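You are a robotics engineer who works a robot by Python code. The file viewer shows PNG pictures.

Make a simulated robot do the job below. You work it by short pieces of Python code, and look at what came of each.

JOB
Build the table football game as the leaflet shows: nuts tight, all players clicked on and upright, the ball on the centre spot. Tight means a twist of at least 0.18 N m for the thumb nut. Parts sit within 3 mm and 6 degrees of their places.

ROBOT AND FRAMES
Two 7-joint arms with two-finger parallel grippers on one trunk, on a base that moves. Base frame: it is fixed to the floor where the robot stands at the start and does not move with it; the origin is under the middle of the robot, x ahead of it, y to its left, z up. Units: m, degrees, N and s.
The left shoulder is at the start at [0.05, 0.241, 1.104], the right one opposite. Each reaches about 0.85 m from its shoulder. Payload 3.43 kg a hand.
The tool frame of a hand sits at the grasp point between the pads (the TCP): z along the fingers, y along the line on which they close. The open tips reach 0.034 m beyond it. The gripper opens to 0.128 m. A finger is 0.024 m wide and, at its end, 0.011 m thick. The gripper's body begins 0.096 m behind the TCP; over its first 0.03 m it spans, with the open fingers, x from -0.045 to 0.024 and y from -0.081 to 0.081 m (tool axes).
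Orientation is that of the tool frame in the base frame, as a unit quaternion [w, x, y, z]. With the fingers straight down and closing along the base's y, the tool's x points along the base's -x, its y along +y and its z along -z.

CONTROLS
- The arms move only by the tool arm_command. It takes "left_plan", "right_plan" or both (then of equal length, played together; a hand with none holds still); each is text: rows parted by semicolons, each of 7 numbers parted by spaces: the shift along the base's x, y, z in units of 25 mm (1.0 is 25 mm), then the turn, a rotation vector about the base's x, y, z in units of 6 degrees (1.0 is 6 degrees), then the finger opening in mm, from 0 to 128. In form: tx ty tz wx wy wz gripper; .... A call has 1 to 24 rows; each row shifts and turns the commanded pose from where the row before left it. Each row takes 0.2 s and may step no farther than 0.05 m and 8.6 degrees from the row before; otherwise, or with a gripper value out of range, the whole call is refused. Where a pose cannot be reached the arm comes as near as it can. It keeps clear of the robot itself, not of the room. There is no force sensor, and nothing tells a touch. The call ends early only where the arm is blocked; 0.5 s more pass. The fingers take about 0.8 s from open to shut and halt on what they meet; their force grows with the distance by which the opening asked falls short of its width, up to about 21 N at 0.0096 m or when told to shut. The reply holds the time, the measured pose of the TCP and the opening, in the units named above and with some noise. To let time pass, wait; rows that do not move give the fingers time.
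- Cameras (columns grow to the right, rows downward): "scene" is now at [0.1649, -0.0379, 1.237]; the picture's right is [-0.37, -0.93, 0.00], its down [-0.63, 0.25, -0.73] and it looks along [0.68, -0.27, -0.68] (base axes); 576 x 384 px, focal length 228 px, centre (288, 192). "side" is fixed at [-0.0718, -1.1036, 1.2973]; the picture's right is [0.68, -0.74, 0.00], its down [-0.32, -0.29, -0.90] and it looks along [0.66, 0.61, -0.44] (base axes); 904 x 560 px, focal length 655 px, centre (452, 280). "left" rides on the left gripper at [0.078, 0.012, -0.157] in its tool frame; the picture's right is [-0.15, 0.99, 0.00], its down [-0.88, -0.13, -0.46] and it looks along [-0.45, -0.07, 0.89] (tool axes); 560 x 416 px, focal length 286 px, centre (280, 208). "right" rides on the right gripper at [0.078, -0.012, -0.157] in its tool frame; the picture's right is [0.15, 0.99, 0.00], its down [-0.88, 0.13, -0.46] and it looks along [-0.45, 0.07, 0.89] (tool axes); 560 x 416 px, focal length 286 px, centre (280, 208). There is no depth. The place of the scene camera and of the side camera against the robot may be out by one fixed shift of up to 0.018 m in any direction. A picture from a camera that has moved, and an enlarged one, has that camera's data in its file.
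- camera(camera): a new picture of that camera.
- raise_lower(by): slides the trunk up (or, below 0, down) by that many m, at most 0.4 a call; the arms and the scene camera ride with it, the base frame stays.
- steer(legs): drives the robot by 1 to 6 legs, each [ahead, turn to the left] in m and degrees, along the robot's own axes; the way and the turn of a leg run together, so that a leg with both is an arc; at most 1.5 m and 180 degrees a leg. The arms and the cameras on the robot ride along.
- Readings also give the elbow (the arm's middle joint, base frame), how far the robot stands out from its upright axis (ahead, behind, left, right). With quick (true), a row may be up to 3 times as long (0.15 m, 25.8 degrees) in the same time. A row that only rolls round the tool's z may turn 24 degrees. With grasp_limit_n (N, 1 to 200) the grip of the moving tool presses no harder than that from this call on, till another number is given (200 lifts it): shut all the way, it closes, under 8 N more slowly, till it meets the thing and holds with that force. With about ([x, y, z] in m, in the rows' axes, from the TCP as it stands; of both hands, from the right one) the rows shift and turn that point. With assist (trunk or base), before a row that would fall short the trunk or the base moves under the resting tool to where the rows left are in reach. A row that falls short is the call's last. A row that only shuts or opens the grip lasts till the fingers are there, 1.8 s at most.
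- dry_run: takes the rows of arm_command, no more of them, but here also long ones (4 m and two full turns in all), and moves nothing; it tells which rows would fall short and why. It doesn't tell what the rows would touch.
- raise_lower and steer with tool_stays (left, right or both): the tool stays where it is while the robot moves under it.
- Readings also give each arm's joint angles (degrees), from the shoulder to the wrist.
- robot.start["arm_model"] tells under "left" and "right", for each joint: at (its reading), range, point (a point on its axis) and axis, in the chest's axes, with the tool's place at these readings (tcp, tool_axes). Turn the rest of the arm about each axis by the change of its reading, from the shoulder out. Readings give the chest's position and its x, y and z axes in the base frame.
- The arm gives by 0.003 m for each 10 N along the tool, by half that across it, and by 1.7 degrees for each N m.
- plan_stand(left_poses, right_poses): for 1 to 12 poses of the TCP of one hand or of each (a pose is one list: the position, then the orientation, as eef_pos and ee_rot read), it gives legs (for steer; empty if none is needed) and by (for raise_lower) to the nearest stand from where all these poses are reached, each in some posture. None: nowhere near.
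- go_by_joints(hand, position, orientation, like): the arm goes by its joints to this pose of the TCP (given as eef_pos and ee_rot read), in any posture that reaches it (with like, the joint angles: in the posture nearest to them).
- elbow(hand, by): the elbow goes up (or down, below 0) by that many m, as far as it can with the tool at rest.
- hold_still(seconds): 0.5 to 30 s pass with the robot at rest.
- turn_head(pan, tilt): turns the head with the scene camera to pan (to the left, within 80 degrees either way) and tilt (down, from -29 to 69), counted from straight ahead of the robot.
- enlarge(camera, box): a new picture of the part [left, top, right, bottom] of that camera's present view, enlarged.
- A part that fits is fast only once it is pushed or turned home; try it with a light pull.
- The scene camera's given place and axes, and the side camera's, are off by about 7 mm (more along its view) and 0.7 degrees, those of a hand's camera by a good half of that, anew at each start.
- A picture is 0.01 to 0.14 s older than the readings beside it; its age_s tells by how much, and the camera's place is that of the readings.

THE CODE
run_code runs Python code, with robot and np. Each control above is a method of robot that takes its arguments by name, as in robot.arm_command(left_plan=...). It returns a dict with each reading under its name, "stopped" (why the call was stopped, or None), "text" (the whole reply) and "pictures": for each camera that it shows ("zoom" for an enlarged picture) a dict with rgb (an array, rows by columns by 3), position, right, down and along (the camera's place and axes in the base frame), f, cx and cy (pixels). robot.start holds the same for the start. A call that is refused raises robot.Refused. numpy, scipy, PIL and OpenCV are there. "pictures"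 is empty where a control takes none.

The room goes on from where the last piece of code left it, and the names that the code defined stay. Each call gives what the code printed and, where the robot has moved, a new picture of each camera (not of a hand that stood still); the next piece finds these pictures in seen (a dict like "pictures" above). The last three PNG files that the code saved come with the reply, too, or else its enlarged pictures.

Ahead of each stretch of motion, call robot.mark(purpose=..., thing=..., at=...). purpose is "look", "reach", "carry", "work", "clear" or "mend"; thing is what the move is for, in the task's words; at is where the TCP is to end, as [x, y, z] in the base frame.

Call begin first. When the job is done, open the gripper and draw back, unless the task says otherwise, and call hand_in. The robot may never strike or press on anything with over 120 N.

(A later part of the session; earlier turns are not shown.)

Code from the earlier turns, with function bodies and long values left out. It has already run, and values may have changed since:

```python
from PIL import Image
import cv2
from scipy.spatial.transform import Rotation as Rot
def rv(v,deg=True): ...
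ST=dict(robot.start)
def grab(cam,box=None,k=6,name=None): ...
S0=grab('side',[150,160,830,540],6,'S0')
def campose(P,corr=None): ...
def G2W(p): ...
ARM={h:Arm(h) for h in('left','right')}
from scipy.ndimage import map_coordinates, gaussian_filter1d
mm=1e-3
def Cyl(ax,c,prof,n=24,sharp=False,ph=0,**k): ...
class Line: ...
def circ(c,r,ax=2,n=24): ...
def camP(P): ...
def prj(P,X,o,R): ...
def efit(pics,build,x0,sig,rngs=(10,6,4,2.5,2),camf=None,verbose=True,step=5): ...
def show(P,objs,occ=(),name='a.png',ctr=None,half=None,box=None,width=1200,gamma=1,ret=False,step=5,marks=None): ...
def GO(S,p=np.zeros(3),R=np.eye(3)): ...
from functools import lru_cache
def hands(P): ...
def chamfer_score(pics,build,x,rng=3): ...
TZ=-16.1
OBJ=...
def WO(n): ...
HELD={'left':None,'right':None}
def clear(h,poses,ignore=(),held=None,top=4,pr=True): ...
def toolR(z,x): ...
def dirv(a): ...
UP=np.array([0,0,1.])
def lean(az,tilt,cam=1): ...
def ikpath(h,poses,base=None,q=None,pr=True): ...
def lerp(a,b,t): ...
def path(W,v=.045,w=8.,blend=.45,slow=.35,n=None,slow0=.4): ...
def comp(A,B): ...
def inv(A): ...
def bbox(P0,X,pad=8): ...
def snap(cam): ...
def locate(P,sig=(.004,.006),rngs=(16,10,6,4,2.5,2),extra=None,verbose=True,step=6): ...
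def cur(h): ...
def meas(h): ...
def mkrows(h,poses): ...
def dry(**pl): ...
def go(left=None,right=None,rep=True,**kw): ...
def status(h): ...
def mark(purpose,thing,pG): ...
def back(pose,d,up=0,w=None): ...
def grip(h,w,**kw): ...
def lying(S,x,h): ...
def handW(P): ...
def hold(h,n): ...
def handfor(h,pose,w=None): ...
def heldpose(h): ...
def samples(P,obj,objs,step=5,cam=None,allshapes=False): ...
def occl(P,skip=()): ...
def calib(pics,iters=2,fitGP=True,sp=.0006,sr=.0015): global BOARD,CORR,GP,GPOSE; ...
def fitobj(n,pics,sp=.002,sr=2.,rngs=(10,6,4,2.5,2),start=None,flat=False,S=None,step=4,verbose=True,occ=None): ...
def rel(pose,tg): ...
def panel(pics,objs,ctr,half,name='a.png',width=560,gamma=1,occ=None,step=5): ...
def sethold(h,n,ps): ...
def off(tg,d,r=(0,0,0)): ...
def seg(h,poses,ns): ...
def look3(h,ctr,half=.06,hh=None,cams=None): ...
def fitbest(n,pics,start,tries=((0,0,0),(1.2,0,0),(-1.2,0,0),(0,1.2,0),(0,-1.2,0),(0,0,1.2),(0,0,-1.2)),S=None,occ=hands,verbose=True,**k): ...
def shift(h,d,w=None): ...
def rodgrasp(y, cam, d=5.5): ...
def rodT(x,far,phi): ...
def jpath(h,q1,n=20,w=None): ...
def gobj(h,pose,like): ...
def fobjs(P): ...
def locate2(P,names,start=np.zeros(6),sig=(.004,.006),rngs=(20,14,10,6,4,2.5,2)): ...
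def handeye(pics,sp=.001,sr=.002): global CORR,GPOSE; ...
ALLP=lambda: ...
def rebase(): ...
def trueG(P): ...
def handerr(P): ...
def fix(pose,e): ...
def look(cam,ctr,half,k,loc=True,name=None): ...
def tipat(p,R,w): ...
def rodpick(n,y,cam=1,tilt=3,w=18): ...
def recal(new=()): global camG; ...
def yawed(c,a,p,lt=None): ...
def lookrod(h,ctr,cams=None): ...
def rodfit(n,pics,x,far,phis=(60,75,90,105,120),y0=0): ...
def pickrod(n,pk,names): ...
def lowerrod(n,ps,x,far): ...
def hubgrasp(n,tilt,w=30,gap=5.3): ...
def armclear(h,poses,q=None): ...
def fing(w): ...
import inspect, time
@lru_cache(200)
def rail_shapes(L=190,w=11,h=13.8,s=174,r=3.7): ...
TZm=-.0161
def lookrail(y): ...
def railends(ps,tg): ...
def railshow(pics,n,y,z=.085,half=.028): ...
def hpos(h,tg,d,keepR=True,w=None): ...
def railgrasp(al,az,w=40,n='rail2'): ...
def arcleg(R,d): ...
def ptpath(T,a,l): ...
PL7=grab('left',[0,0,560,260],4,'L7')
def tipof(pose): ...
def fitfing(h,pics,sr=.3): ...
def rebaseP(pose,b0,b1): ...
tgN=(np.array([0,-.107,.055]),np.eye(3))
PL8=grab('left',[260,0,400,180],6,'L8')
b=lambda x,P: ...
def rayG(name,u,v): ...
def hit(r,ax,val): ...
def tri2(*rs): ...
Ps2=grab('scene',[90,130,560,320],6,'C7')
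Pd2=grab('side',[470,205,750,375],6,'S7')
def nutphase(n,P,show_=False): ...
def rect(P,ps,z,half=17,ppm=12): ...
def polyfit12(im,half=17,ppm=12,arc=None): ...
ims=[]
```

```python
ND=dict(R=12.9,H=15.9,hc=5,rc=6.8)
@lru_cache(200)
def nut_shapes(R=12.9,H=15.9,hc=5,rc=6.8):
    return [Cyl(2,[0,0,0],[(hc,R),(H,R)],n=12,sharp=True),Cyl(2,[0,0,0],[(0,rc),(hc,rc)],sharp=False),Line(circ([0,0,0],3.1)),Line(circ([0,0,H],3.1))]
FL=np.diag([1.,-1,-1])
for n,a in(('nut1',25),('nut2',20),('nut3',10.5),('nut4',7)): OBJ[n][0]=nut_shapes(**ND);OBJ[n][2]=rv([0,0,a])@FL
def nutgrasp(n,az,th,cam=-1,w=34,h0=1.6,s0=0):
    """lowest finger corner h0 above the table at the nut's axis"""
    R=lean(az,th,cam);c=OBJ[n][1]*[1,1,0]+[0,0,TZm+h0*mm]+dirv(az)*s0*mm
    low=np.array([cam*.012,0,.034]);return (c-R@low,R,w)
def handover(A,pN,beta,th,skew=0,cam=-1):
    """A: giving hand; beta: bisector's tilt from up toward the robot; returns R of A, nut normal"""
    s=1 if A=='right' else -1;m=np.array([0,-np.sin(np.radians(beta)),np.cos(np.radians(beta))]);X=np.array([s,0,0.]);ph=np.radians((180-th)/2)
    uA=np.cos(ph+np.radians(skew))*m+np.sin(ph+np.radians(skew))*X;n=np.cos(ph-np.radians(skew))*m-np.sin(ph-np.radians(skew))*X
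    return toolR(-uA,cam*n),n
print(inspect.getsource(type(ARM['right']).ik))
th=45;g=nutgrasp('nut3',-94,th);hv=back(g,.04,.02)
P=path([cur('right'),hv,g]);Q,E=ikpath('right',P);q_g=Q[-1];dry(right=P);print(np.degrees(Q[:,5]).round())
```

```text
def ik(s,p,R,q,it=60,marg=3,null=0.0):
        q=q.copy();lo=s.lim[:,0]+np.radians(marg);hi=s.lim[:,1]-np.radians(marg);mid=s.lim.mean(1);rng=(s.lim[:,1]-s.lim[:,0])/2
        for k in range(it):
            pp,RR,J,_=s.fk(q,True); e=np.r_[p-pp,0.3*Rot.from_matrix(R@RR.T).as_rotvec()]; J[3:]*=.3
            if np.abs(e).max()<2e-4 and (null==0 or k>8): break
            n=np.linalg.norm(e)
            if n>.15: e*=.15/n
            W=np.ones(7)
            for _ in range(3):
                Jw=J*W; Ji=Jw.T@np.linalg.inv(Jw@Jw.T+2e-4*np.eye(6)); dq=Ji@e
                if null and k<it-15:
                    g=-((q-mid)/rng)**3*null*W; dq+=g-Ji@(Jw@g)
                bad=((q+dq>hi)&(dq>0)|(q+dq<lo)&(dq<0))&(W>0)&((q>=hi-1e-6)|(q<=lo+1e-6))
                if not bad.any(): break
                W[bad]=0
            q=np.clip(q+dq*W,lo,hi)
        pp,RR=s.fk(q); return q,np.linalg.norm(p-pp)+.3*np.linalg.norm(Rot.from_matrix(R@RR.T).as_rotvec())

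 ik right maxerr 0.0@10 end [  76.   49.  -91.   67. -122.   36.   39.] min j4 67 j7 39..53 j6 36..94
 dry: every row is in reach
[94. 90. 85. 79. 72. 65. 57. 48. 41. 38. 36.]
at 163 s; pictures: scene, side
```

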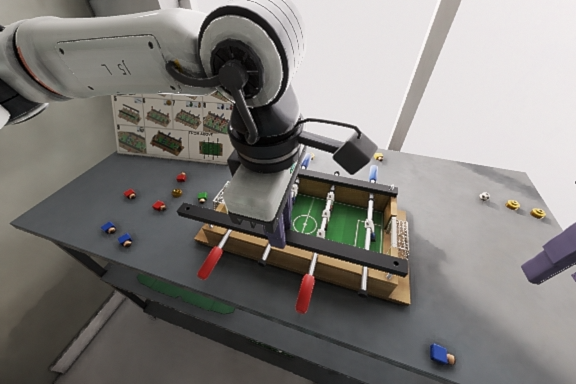

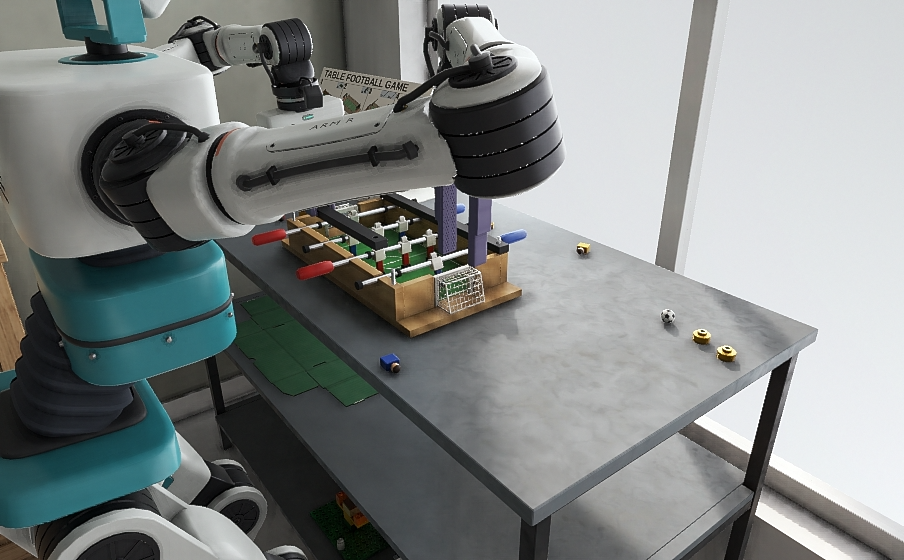

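```python
def hoposes(A,nutrel,pN,beta,th,skew,cam=-1,sg=None,dep=9.8):
    RA,n=handover(A,pN,beta,th,skew,cam);Rn=RA@nutrel[1];pn=np.array(pN)-Rn@[0,0,.0104]
    pA=pn-RA@nutrel[0];x=RA[:,1]*(sg or np.sign(RA[:,1]@[0,.7,.7]));RB=toolR(-Rn[:,2],x)
    pB=pn+Rn[:,2]*(.0159-dep*mm+.034);return (pA,RA,0),(pB,RB,36),(pn,Rn)
nr=comp(inv(g[:2]),OBJ['nut3'][1:]);print(nr[0]*1e3,nr[1].round(2))
lst=tipat([0,-.107,.15],toolR(-UP,dirv(0)),36);stud=tipat([-.174,.107,.09],toolR(-UP,dirv(90)),36)
for pN in([.1,.08,.2],[.1,.15,.2],[.1,0,.2],[.05,.1,.25]):
  for beta in(0,30,60,90):
    for skew in(0,):
        a,b_,nn=hoposes('right',nr,pN,beta,45,skew)
        PA=path([g,back(g,.03,.09),a]);QA,EA=ikpath('right',PA,q=q_g,pr=False);PB=path([cur('left'),lst,b_]);QB,EB=ikpath('left',PB,pr=False)
        print(pN,beta,'A',len(PA),'%.0f'%(EA.max()*1e3),np.degrees(QA[-1]).round().astype(int),'j6min %.0f'%np.degrees(QA[:,5].min()),'| B',len(PB),'%.0f'%(EB.max()*1e3),np.degrees(QB[-1]).round().astype(int),'j6min %.0f'%np.degrees(QB[:,5].min()))
```

```text
[-1.8807  0.     23.8807] [[ 0.18 -0.68 -0.71]
 [ 0.97  0.25  0.  ]
 [ 0.18 -0.68  0.71]]
[0.1, 0.08, 0.2] 0 A 20 0 [ 77  34 -70  70 -44  63 111] j6min 40 | B 16 0 [ 80  33 -74  69 -41  62  21] j6min 62
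[0.1, 0.08, 0.2] 30 A 18 0 [ 71  41 -66  85 -53  47  91] j6min 40 | B 15 0 [ 73  40 -69  86 -52  45   2] j6min 45
[0.1, 0.08, 0.2] 60 A 17 0 [ 62  44 -62  93 -55  33  63] j6min 33 | B 14 0 [ 62  43 -62  95 -57  32 -24] j6min 32
[0.1, 0.08, 0.2] 90 A 16 0 [ 49  41 -52  94 -46  28  19] j6min 28 | B 14 0 [ 47  40 -50  96 -52  28 -66] j6min 28
[0.1, 0.15, 0.2] 0 A 20 0 [ 80  17 -64  35 -49  78 101] j6min 40 | B 16 0 [ 84  16 -73  34 -40  76  10] j6min 76
[0.1, 0.15, 0.2] 30 A 18 0 [ 74  28 -64  60 -51  57  82] j6min 40 | B 15 0 [ 76  29 -68  62 -48  55  -7] j6min 55
[0.1, 0.15, 0.2] 60 A 17 0 [ 65  33 -59  72 -52  43  54] j6min 40 | B 14 0 [ 66  33 -60  74 -53  41 -34] j6min 41
[0.1, 0.15, 0.2] 90 A 16 0 [ 55  31 -51  74 -45  38  13] j6min 38 | B 14 0 [ 53  30 -48  76 -49  38 -74] j6min 37
[0.1, 0, 0.2] 0 A 20 0 [ 75  47 -73  94 -45  52 119] j6min 40 | B 16 0 [ 78  45 -75  94 -44  51  30] j6min 51
[0.1, 0, 0.2] 30 A 18 0 [ 69  52 -69 106 -57  38 101] j6min 38 | B 15 0 [ 71  51 -71 107 -58  36  13] j6min 36
[0.1, 0, 0.2] 60 A 17 0 [ 60  55 -66 113 -62  23  73] j6min 23 | B 14 0 [ 61  54 -67 115 -66  22 -12] j6min 22
[0.1, 0, 0.2] 90 A 16 0 [ 43  52 -54 113 -49  17  23] j6min 17 | B 14 0 [ 41  50 -52 115 -57  17 -59] j6min 17
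[0.05, 0.1, 0.25] 0 A 20 0 [ 83  24 -70  61 -46  65 116] j6min 40 | B 16 0 [ 86  34 -74  60 -38  72  20] j6min 72
[0.05, 0.1, 0.25] 30 A 18 0 [ 78  32 -67  78 -56  48  99] j6min 40 | B 15 0 [ 79  43 -68  79 -46  55   0] j6min 55
[0.05, 0.1, 0.25] 60 A 17 0 [ 70  36 -64  89 -63  33  75] j6min 33 | B 14 0 [ 68  47 -60  90 -50  40 -27] j6min 40
[0.05, 0.1, 0.25] 90 A 16 0 [ 59  34 -56  91 -57  25  34] j6min 25 | B 14 0 [ 54  45 -49  93 -45  34 -66] j6min 34
at 163 s; pictures: none, as the robot has not moved
```

```python
hv=handfor('left',off(tgN,[0,0,34]));P=path([cur('left'),(hv[0]+[0,0,.02],hv[1],0),hv],v=.03);clear('left',P)
mark('carry','second rail',hv[0]);go(left=P+[P[-1]]*2)
def scenepic(ctr,half,k=6):
    P=look('scene',ctr,half,k,loc=False);ex=[GO(OBJ[v[0]][0],*heldpose(h)) for h,v in HELD.items() if v]
    P['pos']=P['pos']+Ps2['d'][:3]*0;locate(P,sig=(.004,.002),rngs=(20,14,10,6,4,2.5,2),extra=ex);return P
def lookrail(y): return [scenepic([0.02,y+.05,.06],(.28,.19)),look('side',[0,y,.08],(.2,.11),6)]
pics=lookrail(-.107);ps=fitbest('rail2',pics,heldpose('left'),sr=1.5);print(rel(ps,heldpose('left')));railends(ps,tgN);OBJ['rail2'][1:]=ps;railshow(pics,'rail2',-.107)
```

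```text
clear left ['held-board 11@2', 'held-b3 32@2', 'held-bk 32@2', 'held-rk 32@2']
 left t=164.0 G [   3.  -111.6  126.1] err [ 1.8  0.4 -0.7] [-0.07  0.02 -0.11] grip 21.9 q [96.2, 32.9, -85.9, 119.3, -88.2, 93.4, -3.9] z 1.103
locate scene shift mm [-6.1104 -0.2945  0.4825] rot deg [0.0618 0.0253 0.0254] score 1320
 scores [889, 887, 887, 886, 886, 108, 96] spread [0.  0.  0.  0.  0.  2.3 4.8]
(array([ 2.9554, -1.3065, -1.2989]), array([ 1.1495, -0.2079, -0.0605]))
 ends {'R': [2.95, -1.5, 33.33], 'L': [2.96, -1.12, 32.07]} rel [array([ 2.96, -1.31, 32.7 ]), array([ 1.15, -0.21, -0.06])]
at 164 s; pictures: scene, left, side, a.png
```

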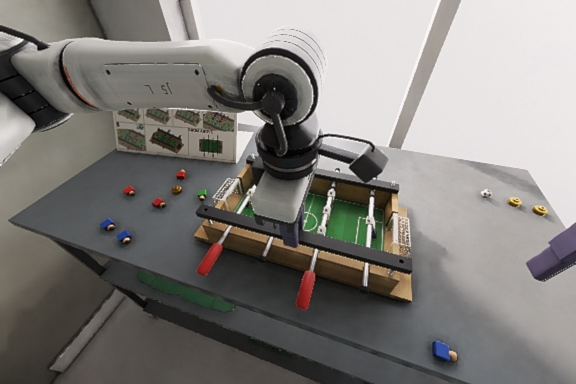

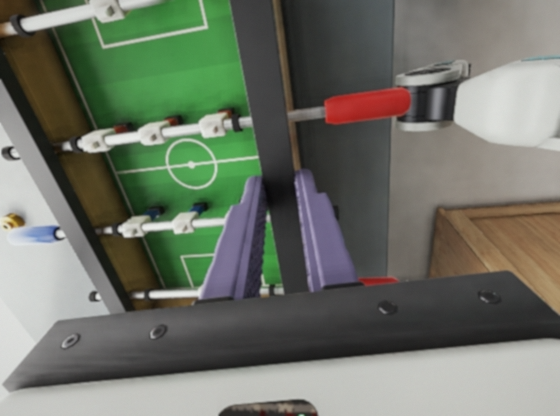

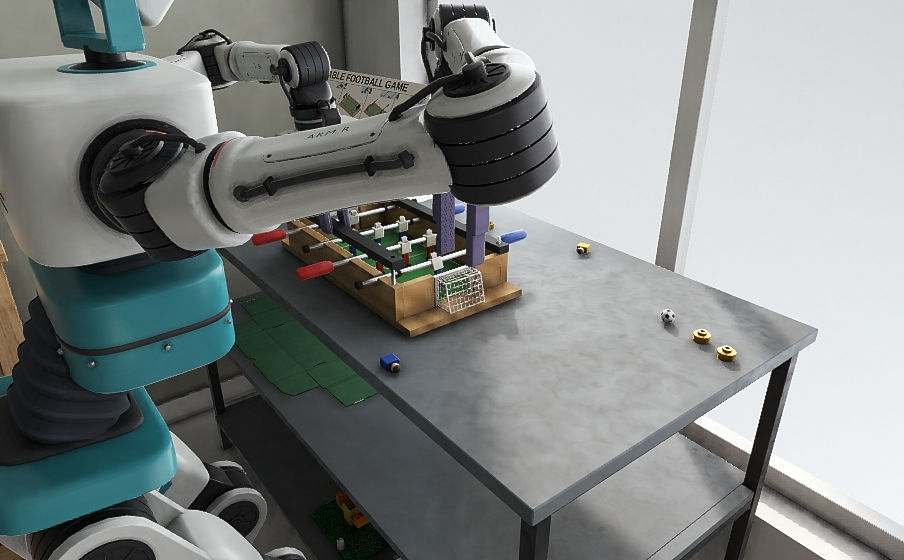

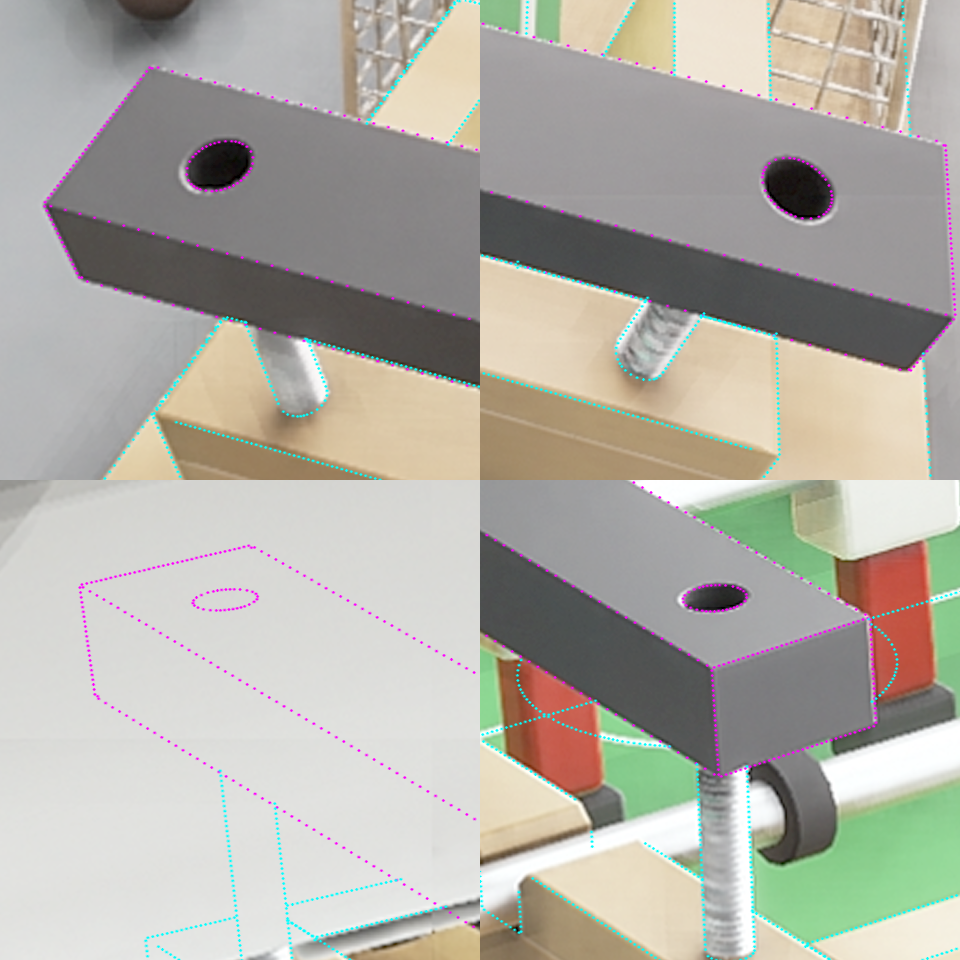

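```python
sethold('left','rail2',ps)
p=handfor('left',off(tgN,[.4,-.1,28.2],[.2,0,0]));go(left=seg('left',[p,p],[2,2]))
pics=lookrail(-.107);ps=fitbest('rail2',pics,heldpose('left'),sr=1.5);railends(ps,tgN);OBJ['rail2'][1:]=ps;railshow(pics,'rail2',-.107)
```

```text
left t=164.8 G [   0.1 -111.4  121.6] err [ 1.3 -1.2 -0.8] [-0.19 -0.06  0.08] grip 21.9 q [95.6, 33.1, -86.2, 118.4, -88.1, 93.5, -4.7] z 1.103
locate scene shift mm [-1.0011 -1.0775  1.5195] rot deg [ 0.237   0.2735 -0.2068] score 581
 scores [554, 436, 430, 426, 425, 424, 423] spread [ 0.  12.  15.4  9.9  9.9  9.9  9.9]
 ends {'R': [-2.19, 3.98, 25.74], 'L': [-2.0, 11.43, 17.05]} rel [array([-2.1,  7.7, 21.4]), array([-0.58, -1.42, -1.23])]
at 165 s; pictures: scene, left, side, a.png
```

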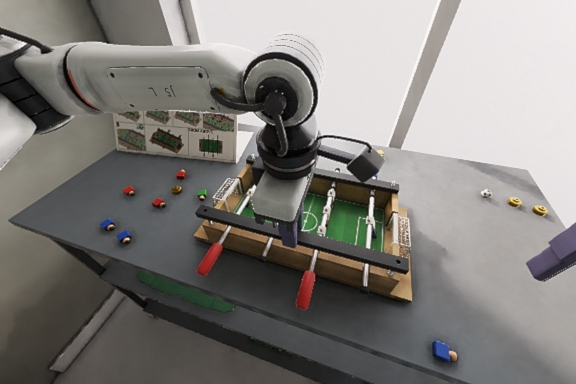

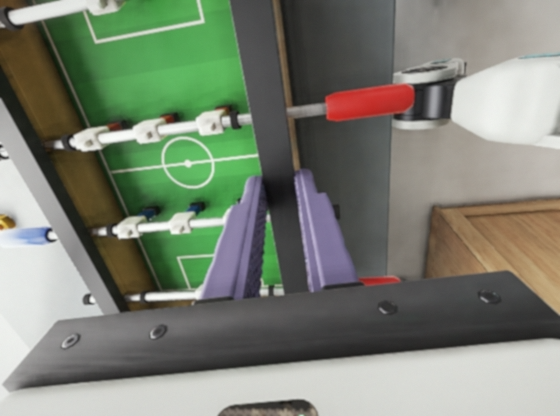

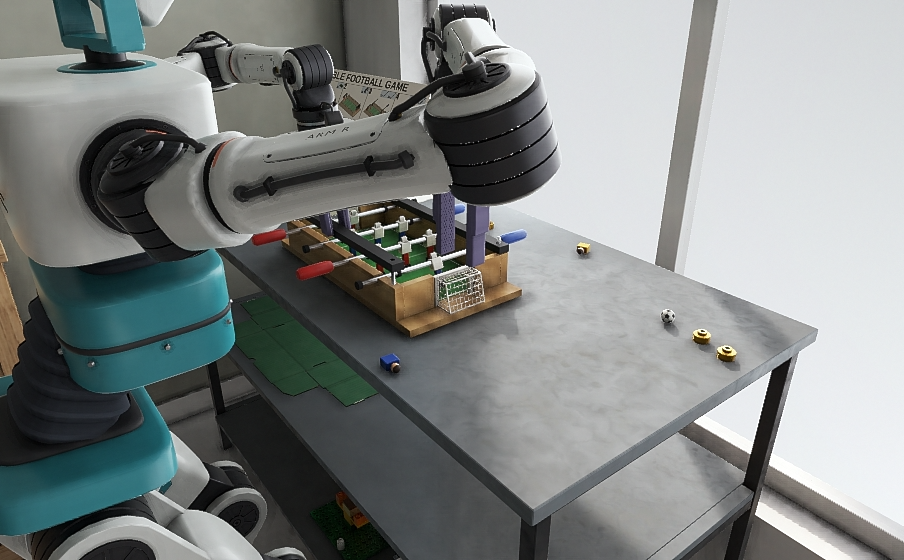

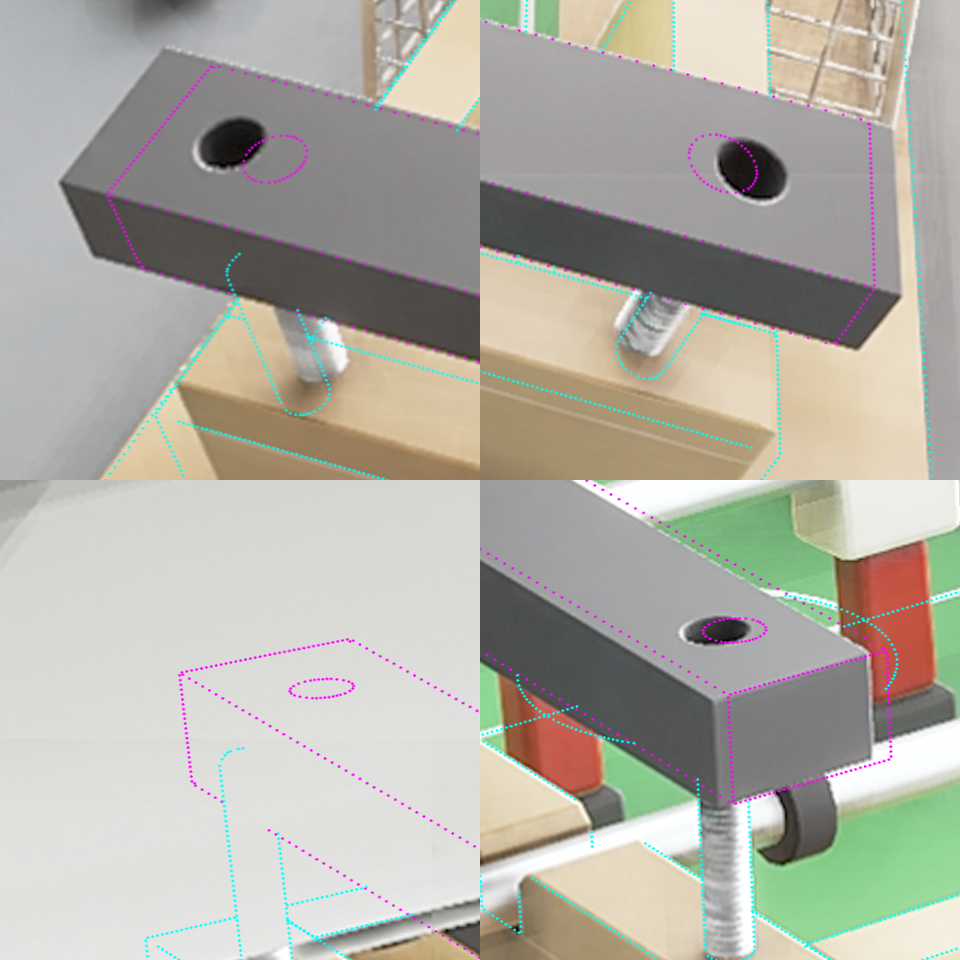

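```python
SD0=np.r_[np.array([-6.11,-.29,.48])*mm,np.radians([.062,.025,.025])]
def locate3(P,start,sig=(.002,.001),names=('board','rail1'),tries=((0,0,0),),verbose=True,rngs=(12,8,6,4,2.5,2)):
    P.pop('d',None);o,R=campose(P);held=[v[0] for v in HELD.values() if v]
    occ=hands(P)+[WO(n) for n in OBJ if n not in('table','room','leaflet',*names,*held)]+[GO(OBJ[v[0]][0],*heldpose(h)) for h,v in HELD.items() if v];F=[WO(n) for n in names];res=[]
    for t in tries:
        s0=start+np.r_[np.array(t)*mm,0,0,0]
        x=efit([P],lambda x,P:(F,occ),np.zeros(6),[sig[0]]*3+[sig[1]]*3,rngs=rngs,camf=lambda x,P:(o+(x+s0)[:3],Rot.from_rotvec((x+s0)[3:]).as_matrix()@R),verbose=False,step=6)+s0
        P['d']=x;res.append((chamfer_score([P],lambda x,P:(F,occ),0),x));P.pop('d')
    s,x=max(res,key=lambda t:t[0]);P['d']=x
    if verbose: print(' locate',P['cam'],(x[:3]*1e3).round(2),np.degrees(x[3:]).round(3),[round(r[0]) for r in res])
    return x
def scenepic(ctr,half,k=6,names=('board',)):
    P=look('scene',ctr,half,k,loc=False);locate3(P,SD0,names=names,tries=((0,0,0),(2,0,0),(-2,0,0)));return P
locate3(pics[0],SD0,names=('board',),tries=((0,0,0),(2,0,0),(-2,0,0)))
ps=fitbest('rail2',pics,heldpose('left'),sr=1.5);railends(ps,tgN);OBJ['rail2'][1:]=ps;railshow(pics,'rail2',-.107)
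```

```text
locate scene [-6.25 -0.39  0.26] [0.06  0.002 0.036] [1152, 1153, 1151]
 scores [895, 895, 895, 895, 895, 895, 895] spread [0. 0. 0. 0. 0. 0. 0.]
 ends {'R': [-0.07, 0.07, 27.56], 'L': [-0.07, -0.18, 27.96]} rel [array([-0.07, -0.05, 27.76]), array([0.1 , 0.07, 0.04])]
at 165 s; pictures: a.png
```

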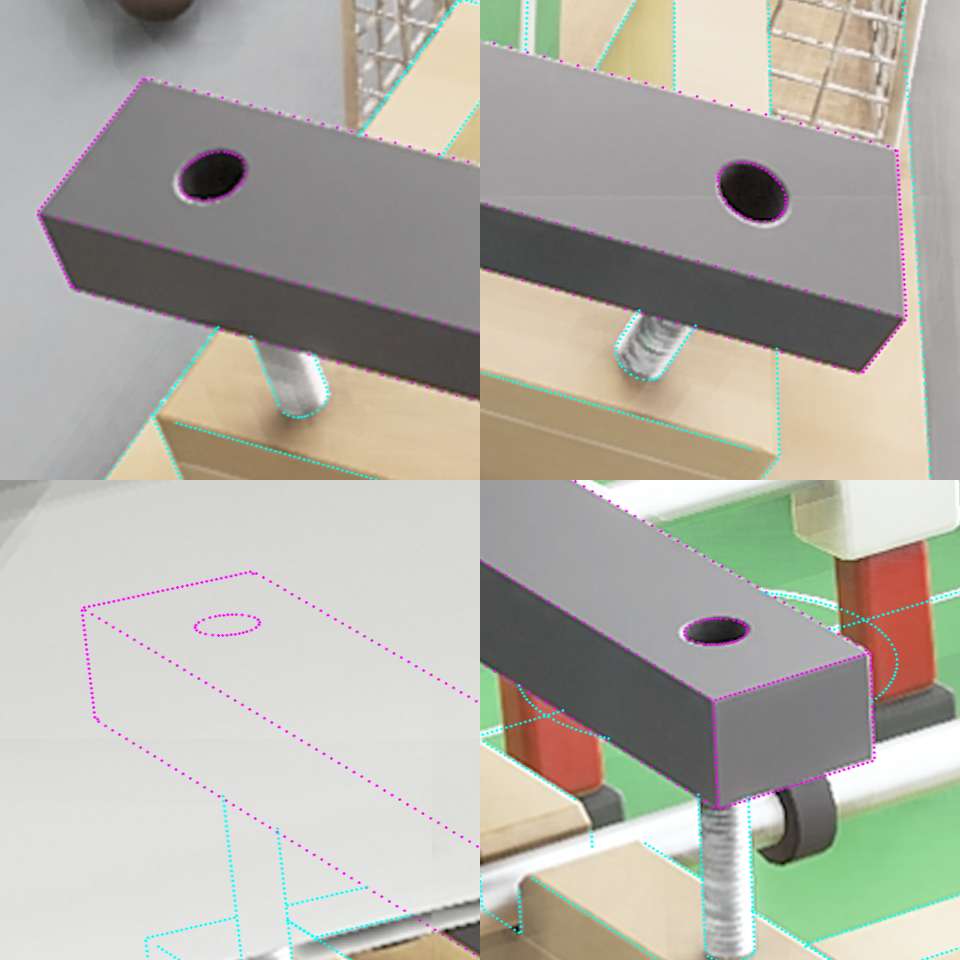

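```python
p=shift('left',[0,0,-8]);go(left=seg('left',[p],[4]))
pics=lookrail(-.107);ps=fitbest('rail2',pics,off(ps,[0,0,-8]),sr=1,tries=((0,0,0),(0,0,1.5),(0,0,3),(0,0,6)));railends(ps,tgN);OBJ['rail2'][1:]=ps;railshow(pics,'rail2',-.107,.075)
```

```text
left t=166.0 G [  -0.7 -109.8  113.2] err [ 0.5  0.4 -1.2] [-0.12  0.03  0.09] grip 21.9 q [94.7, 33.3, -86.9, 118.8, -89.3, 92.8, -4.6] z 1.103
 locate scene [-6.12 -0.36  0.53] [0.06  0.032 0.028] [1150, 1151, 1147]
 scores [943, 942, 942, 82] spread [0.  0.  0.  6.2]
 ends {'R': [-0.96, -0.28, 19.45], 'L': [-0.96, -0.4, 19.97]} rel [array([-0.96, -0.34, 19.71]), array([0.15, 0.08, 0.02])]
at 166 s; pictures: scene, left, side, a.png
```

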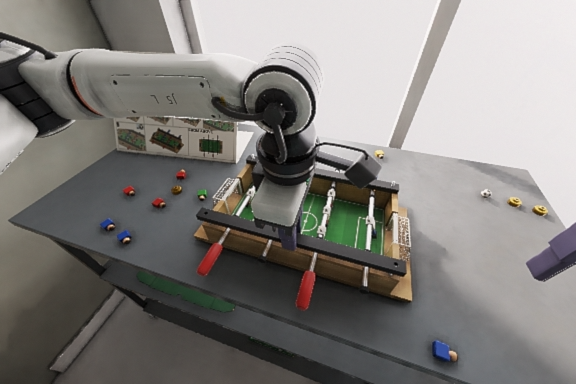

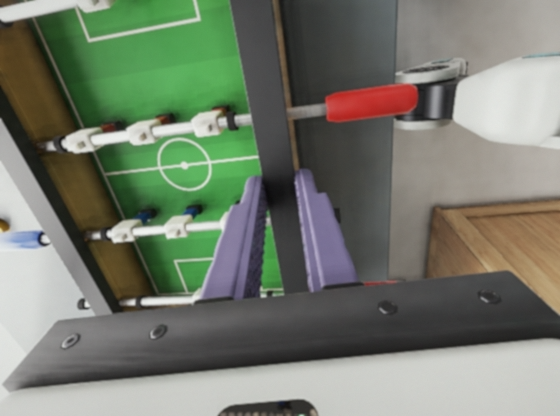

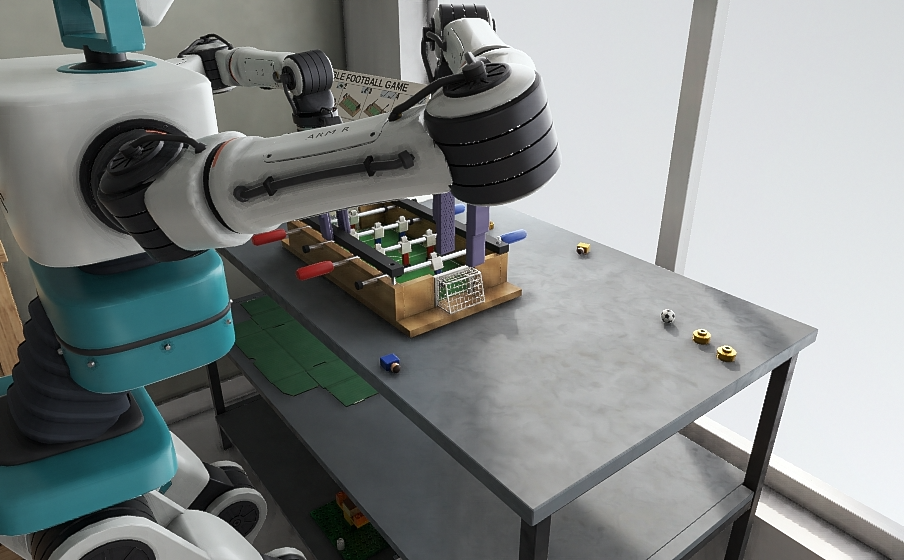

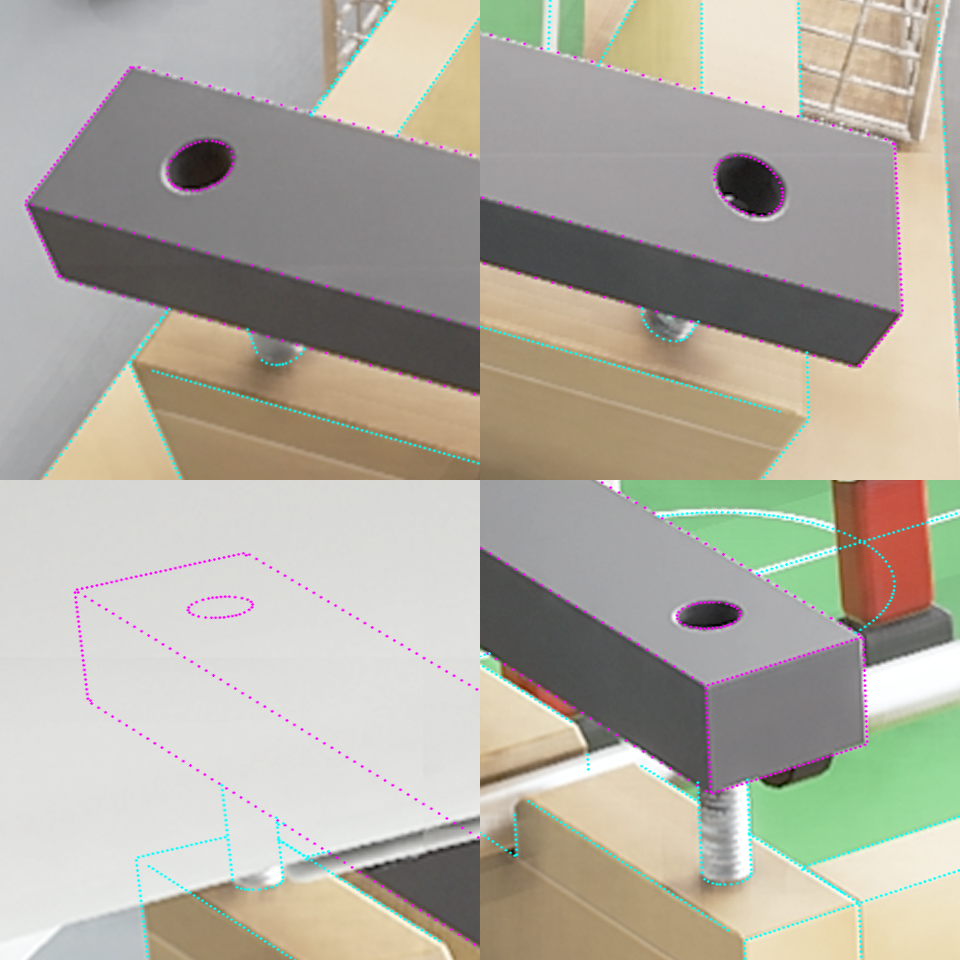

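```python
p=shift('left',[.8,.2,-20.3]);mark('carry','second rail',p[0]);go(left=seg('left',[lerp(cur('left'),p,.8),p,p],[3,2,1]))
pics=lookrail(-.107);ps=fitbest('rail2',pics,tgN,sr=1,tries=((0,0,0),(0,0,1.5),(0,0,3)));railends(ps,tgN);OBJ['rail2'][1:]=ps;railshow(pics,'rail2',-.107,.07)
```

```text
left t=167.3 G [   0.9 -110.3   94.2] err [ 1.3 -0.4  0.1] [-0.12  0.03  0.09] grip 21.9 q [92.7, 33.0, -88.5, 118.9, -92.1, 91.3, -4.2] z 1.103
 locate scene [-5.83 -0.4   0.79] [0.066 0.073 0.03 ] [1203, 1203, 1202]
 scores [950, 949, 949] spread [0. 0. 0.]
 ends {'R': [0.67, 0.03, 0.23], 'L': [0.67, 0.19, -0.06]} rel [array([0.67, 0.11, 0.08]), array([ 0.43, -0.05, -0.03])]
at 167 s; pictures: scene, left, side, a.png
```

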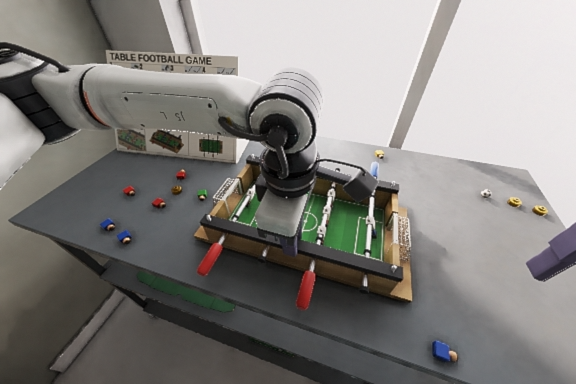

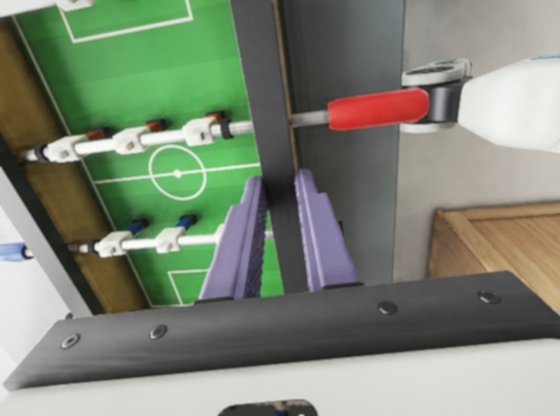

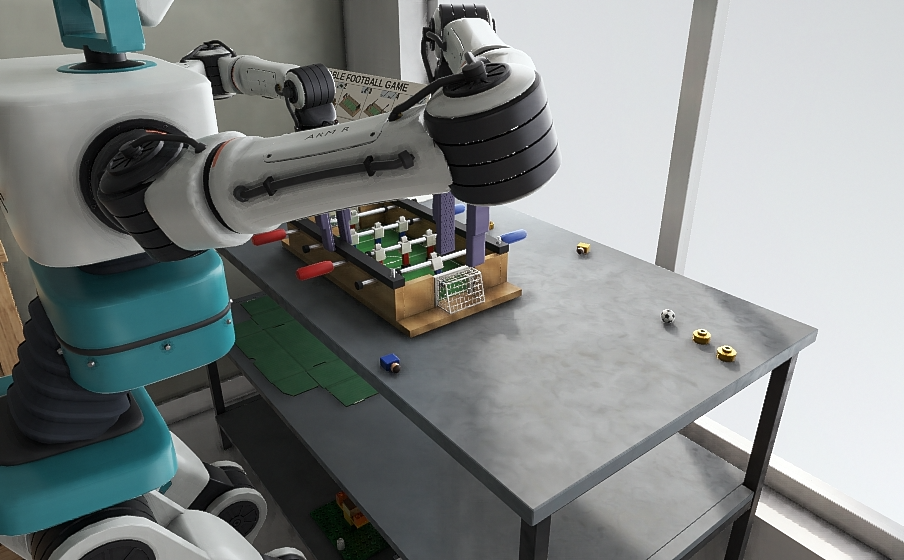

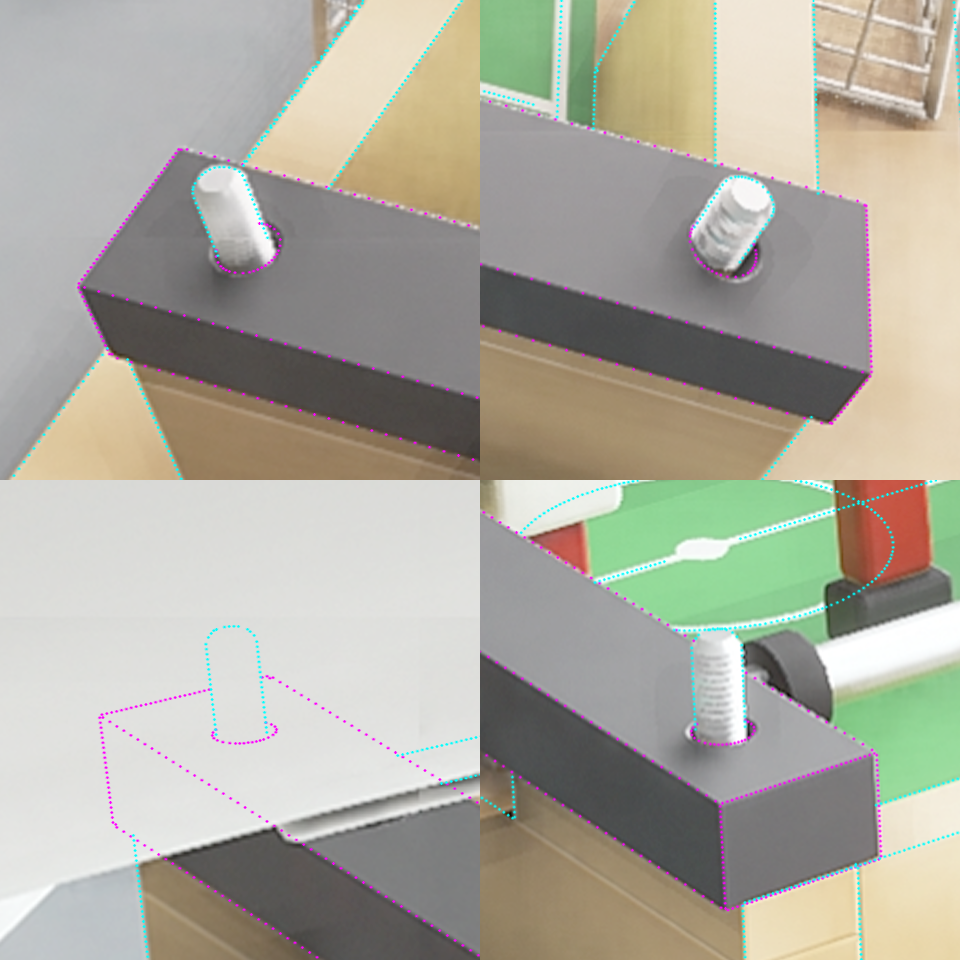

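```python
c=shift('left',[-.5,0,-.3]);o=(c[0],c[1],40);HELD['left']=None;OBJ['rail2'][1:]=tgN
th=45;pN=[.09,.06,.19];beta=35
g=nutgrasp('nut4',-98,th);nr=comp(inv(g[:2]),OBJ['nut4'][1:])
hA,hBp,nn=hoposes('right',nr,pN,beta,th,0);preB=back(hBp,.07,w=38)
Pl=path([o,back(o,.06),(np.array([-.04,-.04,.215]),lerp(o,preB,.5)[1],38),preB])
hv=(g[0]+np.array([-.002,-.012,.032]),g[1],36);Pr=path([cur('right'),(hv[0]+[-.02,-.04,.05],lerp(hv,cur('right'),.1)[1],38),hv],n=len(Pl))
print(len(Pl),len(Pr));clear('left',Pl,ignore=('rail2',));clear('right',Pr+[g],top=5);ikpath('left',Pl);ikpath('right',Pr+[g]);dry(left=Pl,right=Pr)
Image.fromarray(np.zeros((8,8,3),np.uint8)).save('a.png')
```

```text
15 15
 clear left ['fing-r3 28@0', 'fing-b3 28@0', 'fing-board 29@0']
 clear right ['fing-table 2@15', 'fing-nut4 5@15', 'fing-nut3 11@15']
 ik left maxerr 0.0@0 end [ 72.  55. -67.  96. -45.  47.  -5.] min j4 96 j7 -11..-4 j6 47..93
 ik right maxerr 0.0@15 end [  74.   53.  -87.   68. -121.   38.   38.] min j4 68 j7 38..53 j6 38..96
 dry: every row is in reach
at 167 s; pictures: scene, side, a.png
```

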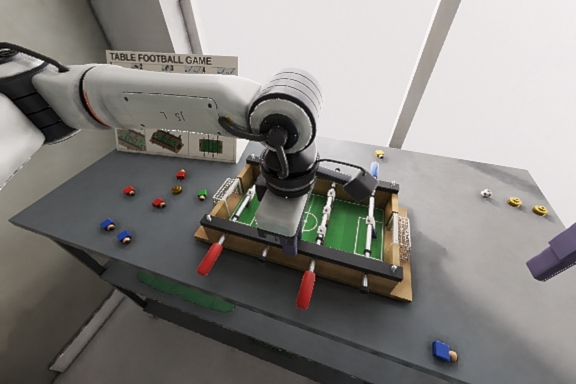

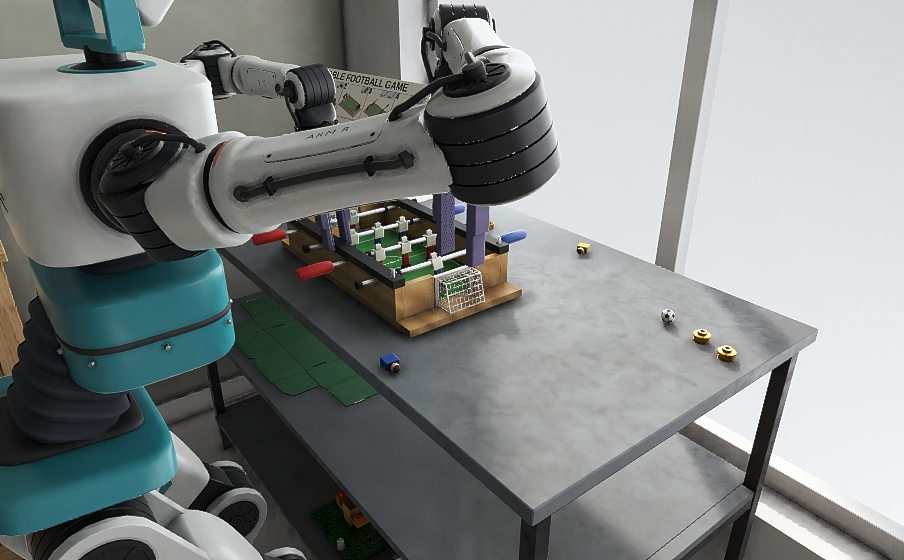

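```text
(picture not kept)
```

```python
mark('clear','second rail',preB[0]);go(left=[c,o],rep=False,grasp_limit_n=200)
mark('reach','thumb nut',g[0]);go(left=Pl+[Pl[-1]],right=Pr+[Pr[-1]])
Ph=look('right',OBJ['nut4'][1],.075,4,loc=False);Pd=look('side',OBJ['nut4'][1]+[0,0,.01],.06,6)
panel([Pd,Ph],[GO(fing(ST['right_grip_width']*1e3),*meas('right')),WO('nut4'),WO('nut3')],OBJ['nut4'][1]+[0,0,.005],.05,occ=lambda P:[],width=700,gamma=.8)
```

```text
left t=171.6 G [ -1.9  38.  219.7] err [ 0.2 -0.1 -1.6] [-0.07 -0.23 -0.05] grip 38.4 q [70.1, 54.8, -64.5, 96.2, -46.6, 47.6, -3.9] z 1.098
 right t=171.6 G [543.2 191.2  52. ] err [-0.  -0.2  1.9] [0.24 0.01 0.24] grip 35.9 q [90.1, 56.9, -106.3, 74.9, -116.4, 36.1, 44.1] z 1.098
at 172 s; pictures: scene, right, left, side, a.png
```

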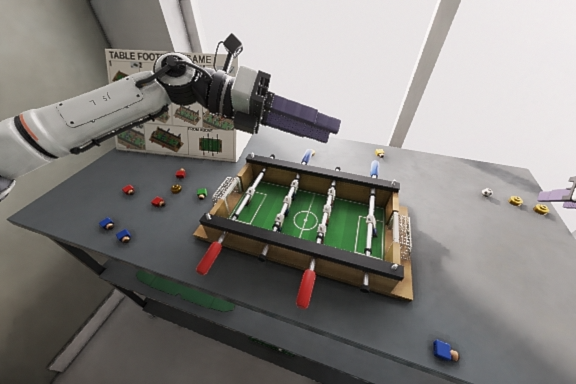

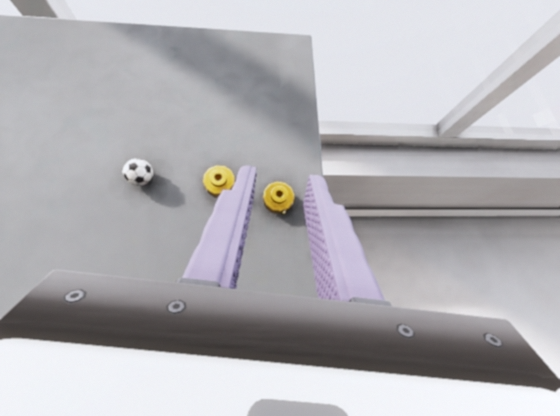

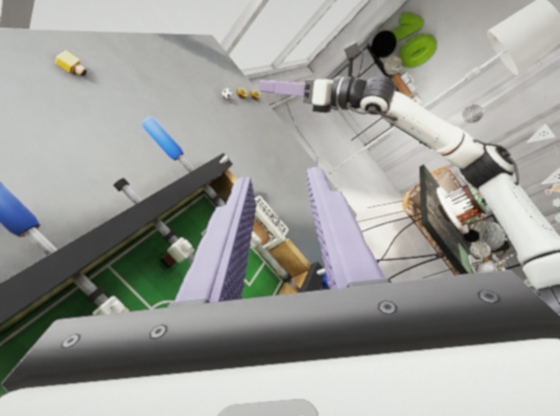

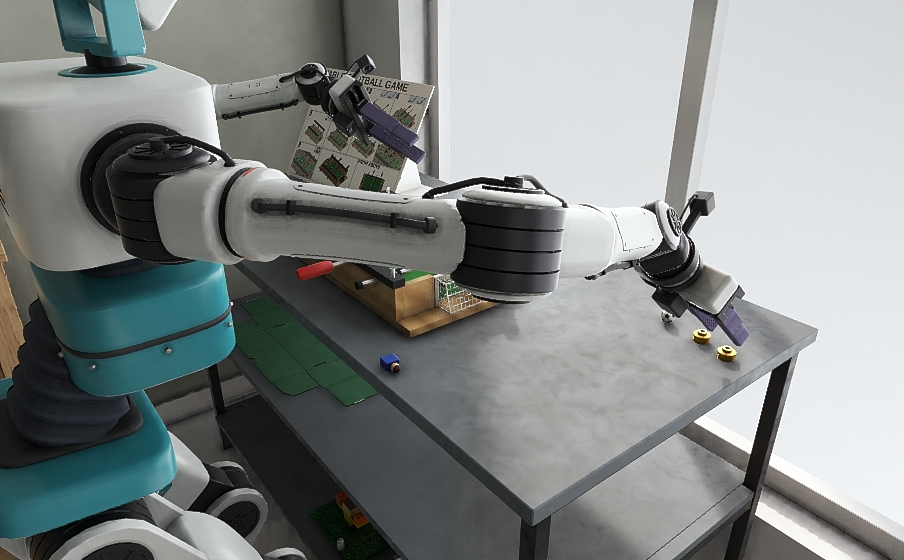

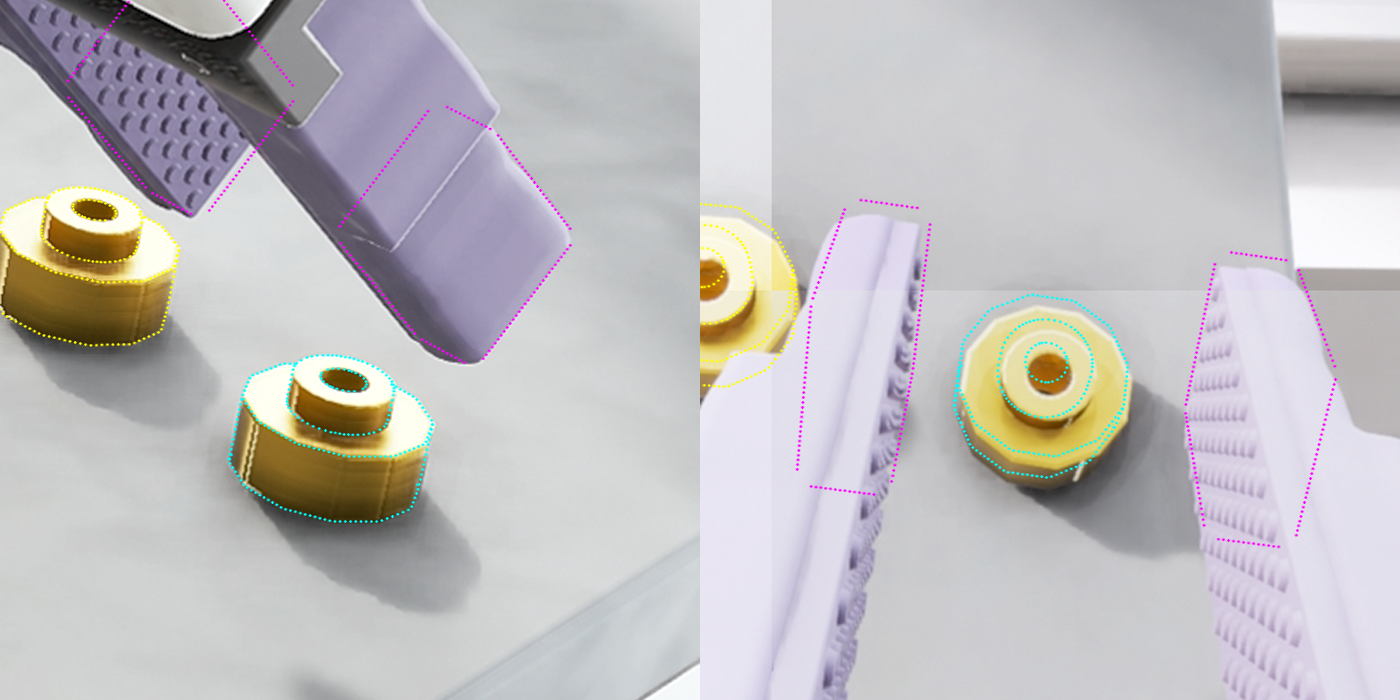

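```python
def nutsee(n,Ph):
    S,p,R=OBJ[n];h=Ph['cam']
    b=lambda x,P_:([GO(S,p+np.r_[x[:2],0]*mm,R)],hands(Ph))
    rs=[efit([Ph],b,np.array(x0,float),[4,4],rngs=(16,10,6,3,2),verbose=False,step=2) for x0 in([0,0],[2,0],[-2,0],[0,2],[0,-2])]
    x=max(rs,key=lambda x:chamfer_score([Ph],b,x));he=(trueG(Ph)[0]-cur(h)[0])*1e3
    im=rect(Ph,((p+np.r_[x,0]*mm)*[1,1,0],np.eye(3)),TZ+10.9);print(' nut seen',x.round(1),'hand implied',he.round(1),'meas',((meas(h)[0]-cur(h)[0])*1e3).round(1),polyfit12(im));return x,he,im
x,he,im=nutsee('nut4',Ph);Image.fromarray(im).save('a.png')
```

```text
nut seen [ 0.4 -1.8] hand implied [-0.4 -2.   1.6] meas [-0.  -0.2  1.9] {'r': np.float64(13.34), 'amp': np.float64(0.124), 'vertex': np.float64(8.6), 'c': array([-0.52, -1.05])}
at 172 s; pictures: a.png
```

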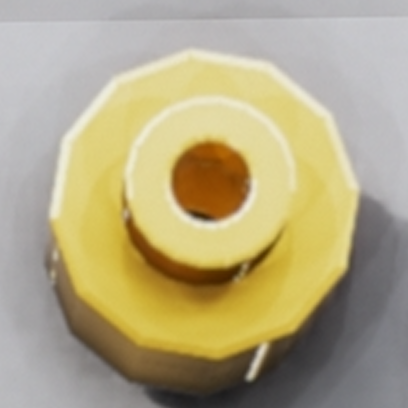

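```python
g=nutgrasp('nut4',-97.5,th,w=33,h0=1.2);g=(g[0]+np.array([.6,.2,0])*mm,g[1],33)
P=path([cur('right'),(g[0]+[0,-.002,.012],g[1],33),g],v=.014);go(right=P+[g])
Ph=look('right',OBJ['nut4'][1],.075,4,loc=False);Pd=look('side',OBJ['nut4'][1]+[0,0,.0],.05,6)
x,he,im=nutsee('nut4',Ph)
panel([Pd,Ph],[GO(fing(ST['right_grip_width']*1e3),*cur('right')[:2]),WO('nut4')],OBJ['nut4'][1]+[0,0,-.003],.035,occ=lambda P:[],width=700,gamma=.8)
```

```text
right t=172.8 G [546.1 203.4  16.7] err [ 0.2 -0.2 -1. ] [0.09 0.   0.36] grip 33.0 q [85.6, 53.3, -106.2, 68.1, -115.3, 31.4, 42.2] z 1.098
 nut seen [ 0.4 -1.5] hand implied [-0.  -1.7 -0.6] meas [ 0.2 -0.2 -1. ] {'r': np.float64(12.69), 'amp': np.float64(0.148), 'vertex': np.float64(5.3), 'c': array([0.03, 0.01])}
at 173 s; pictures: scene, right, side, a.png
```

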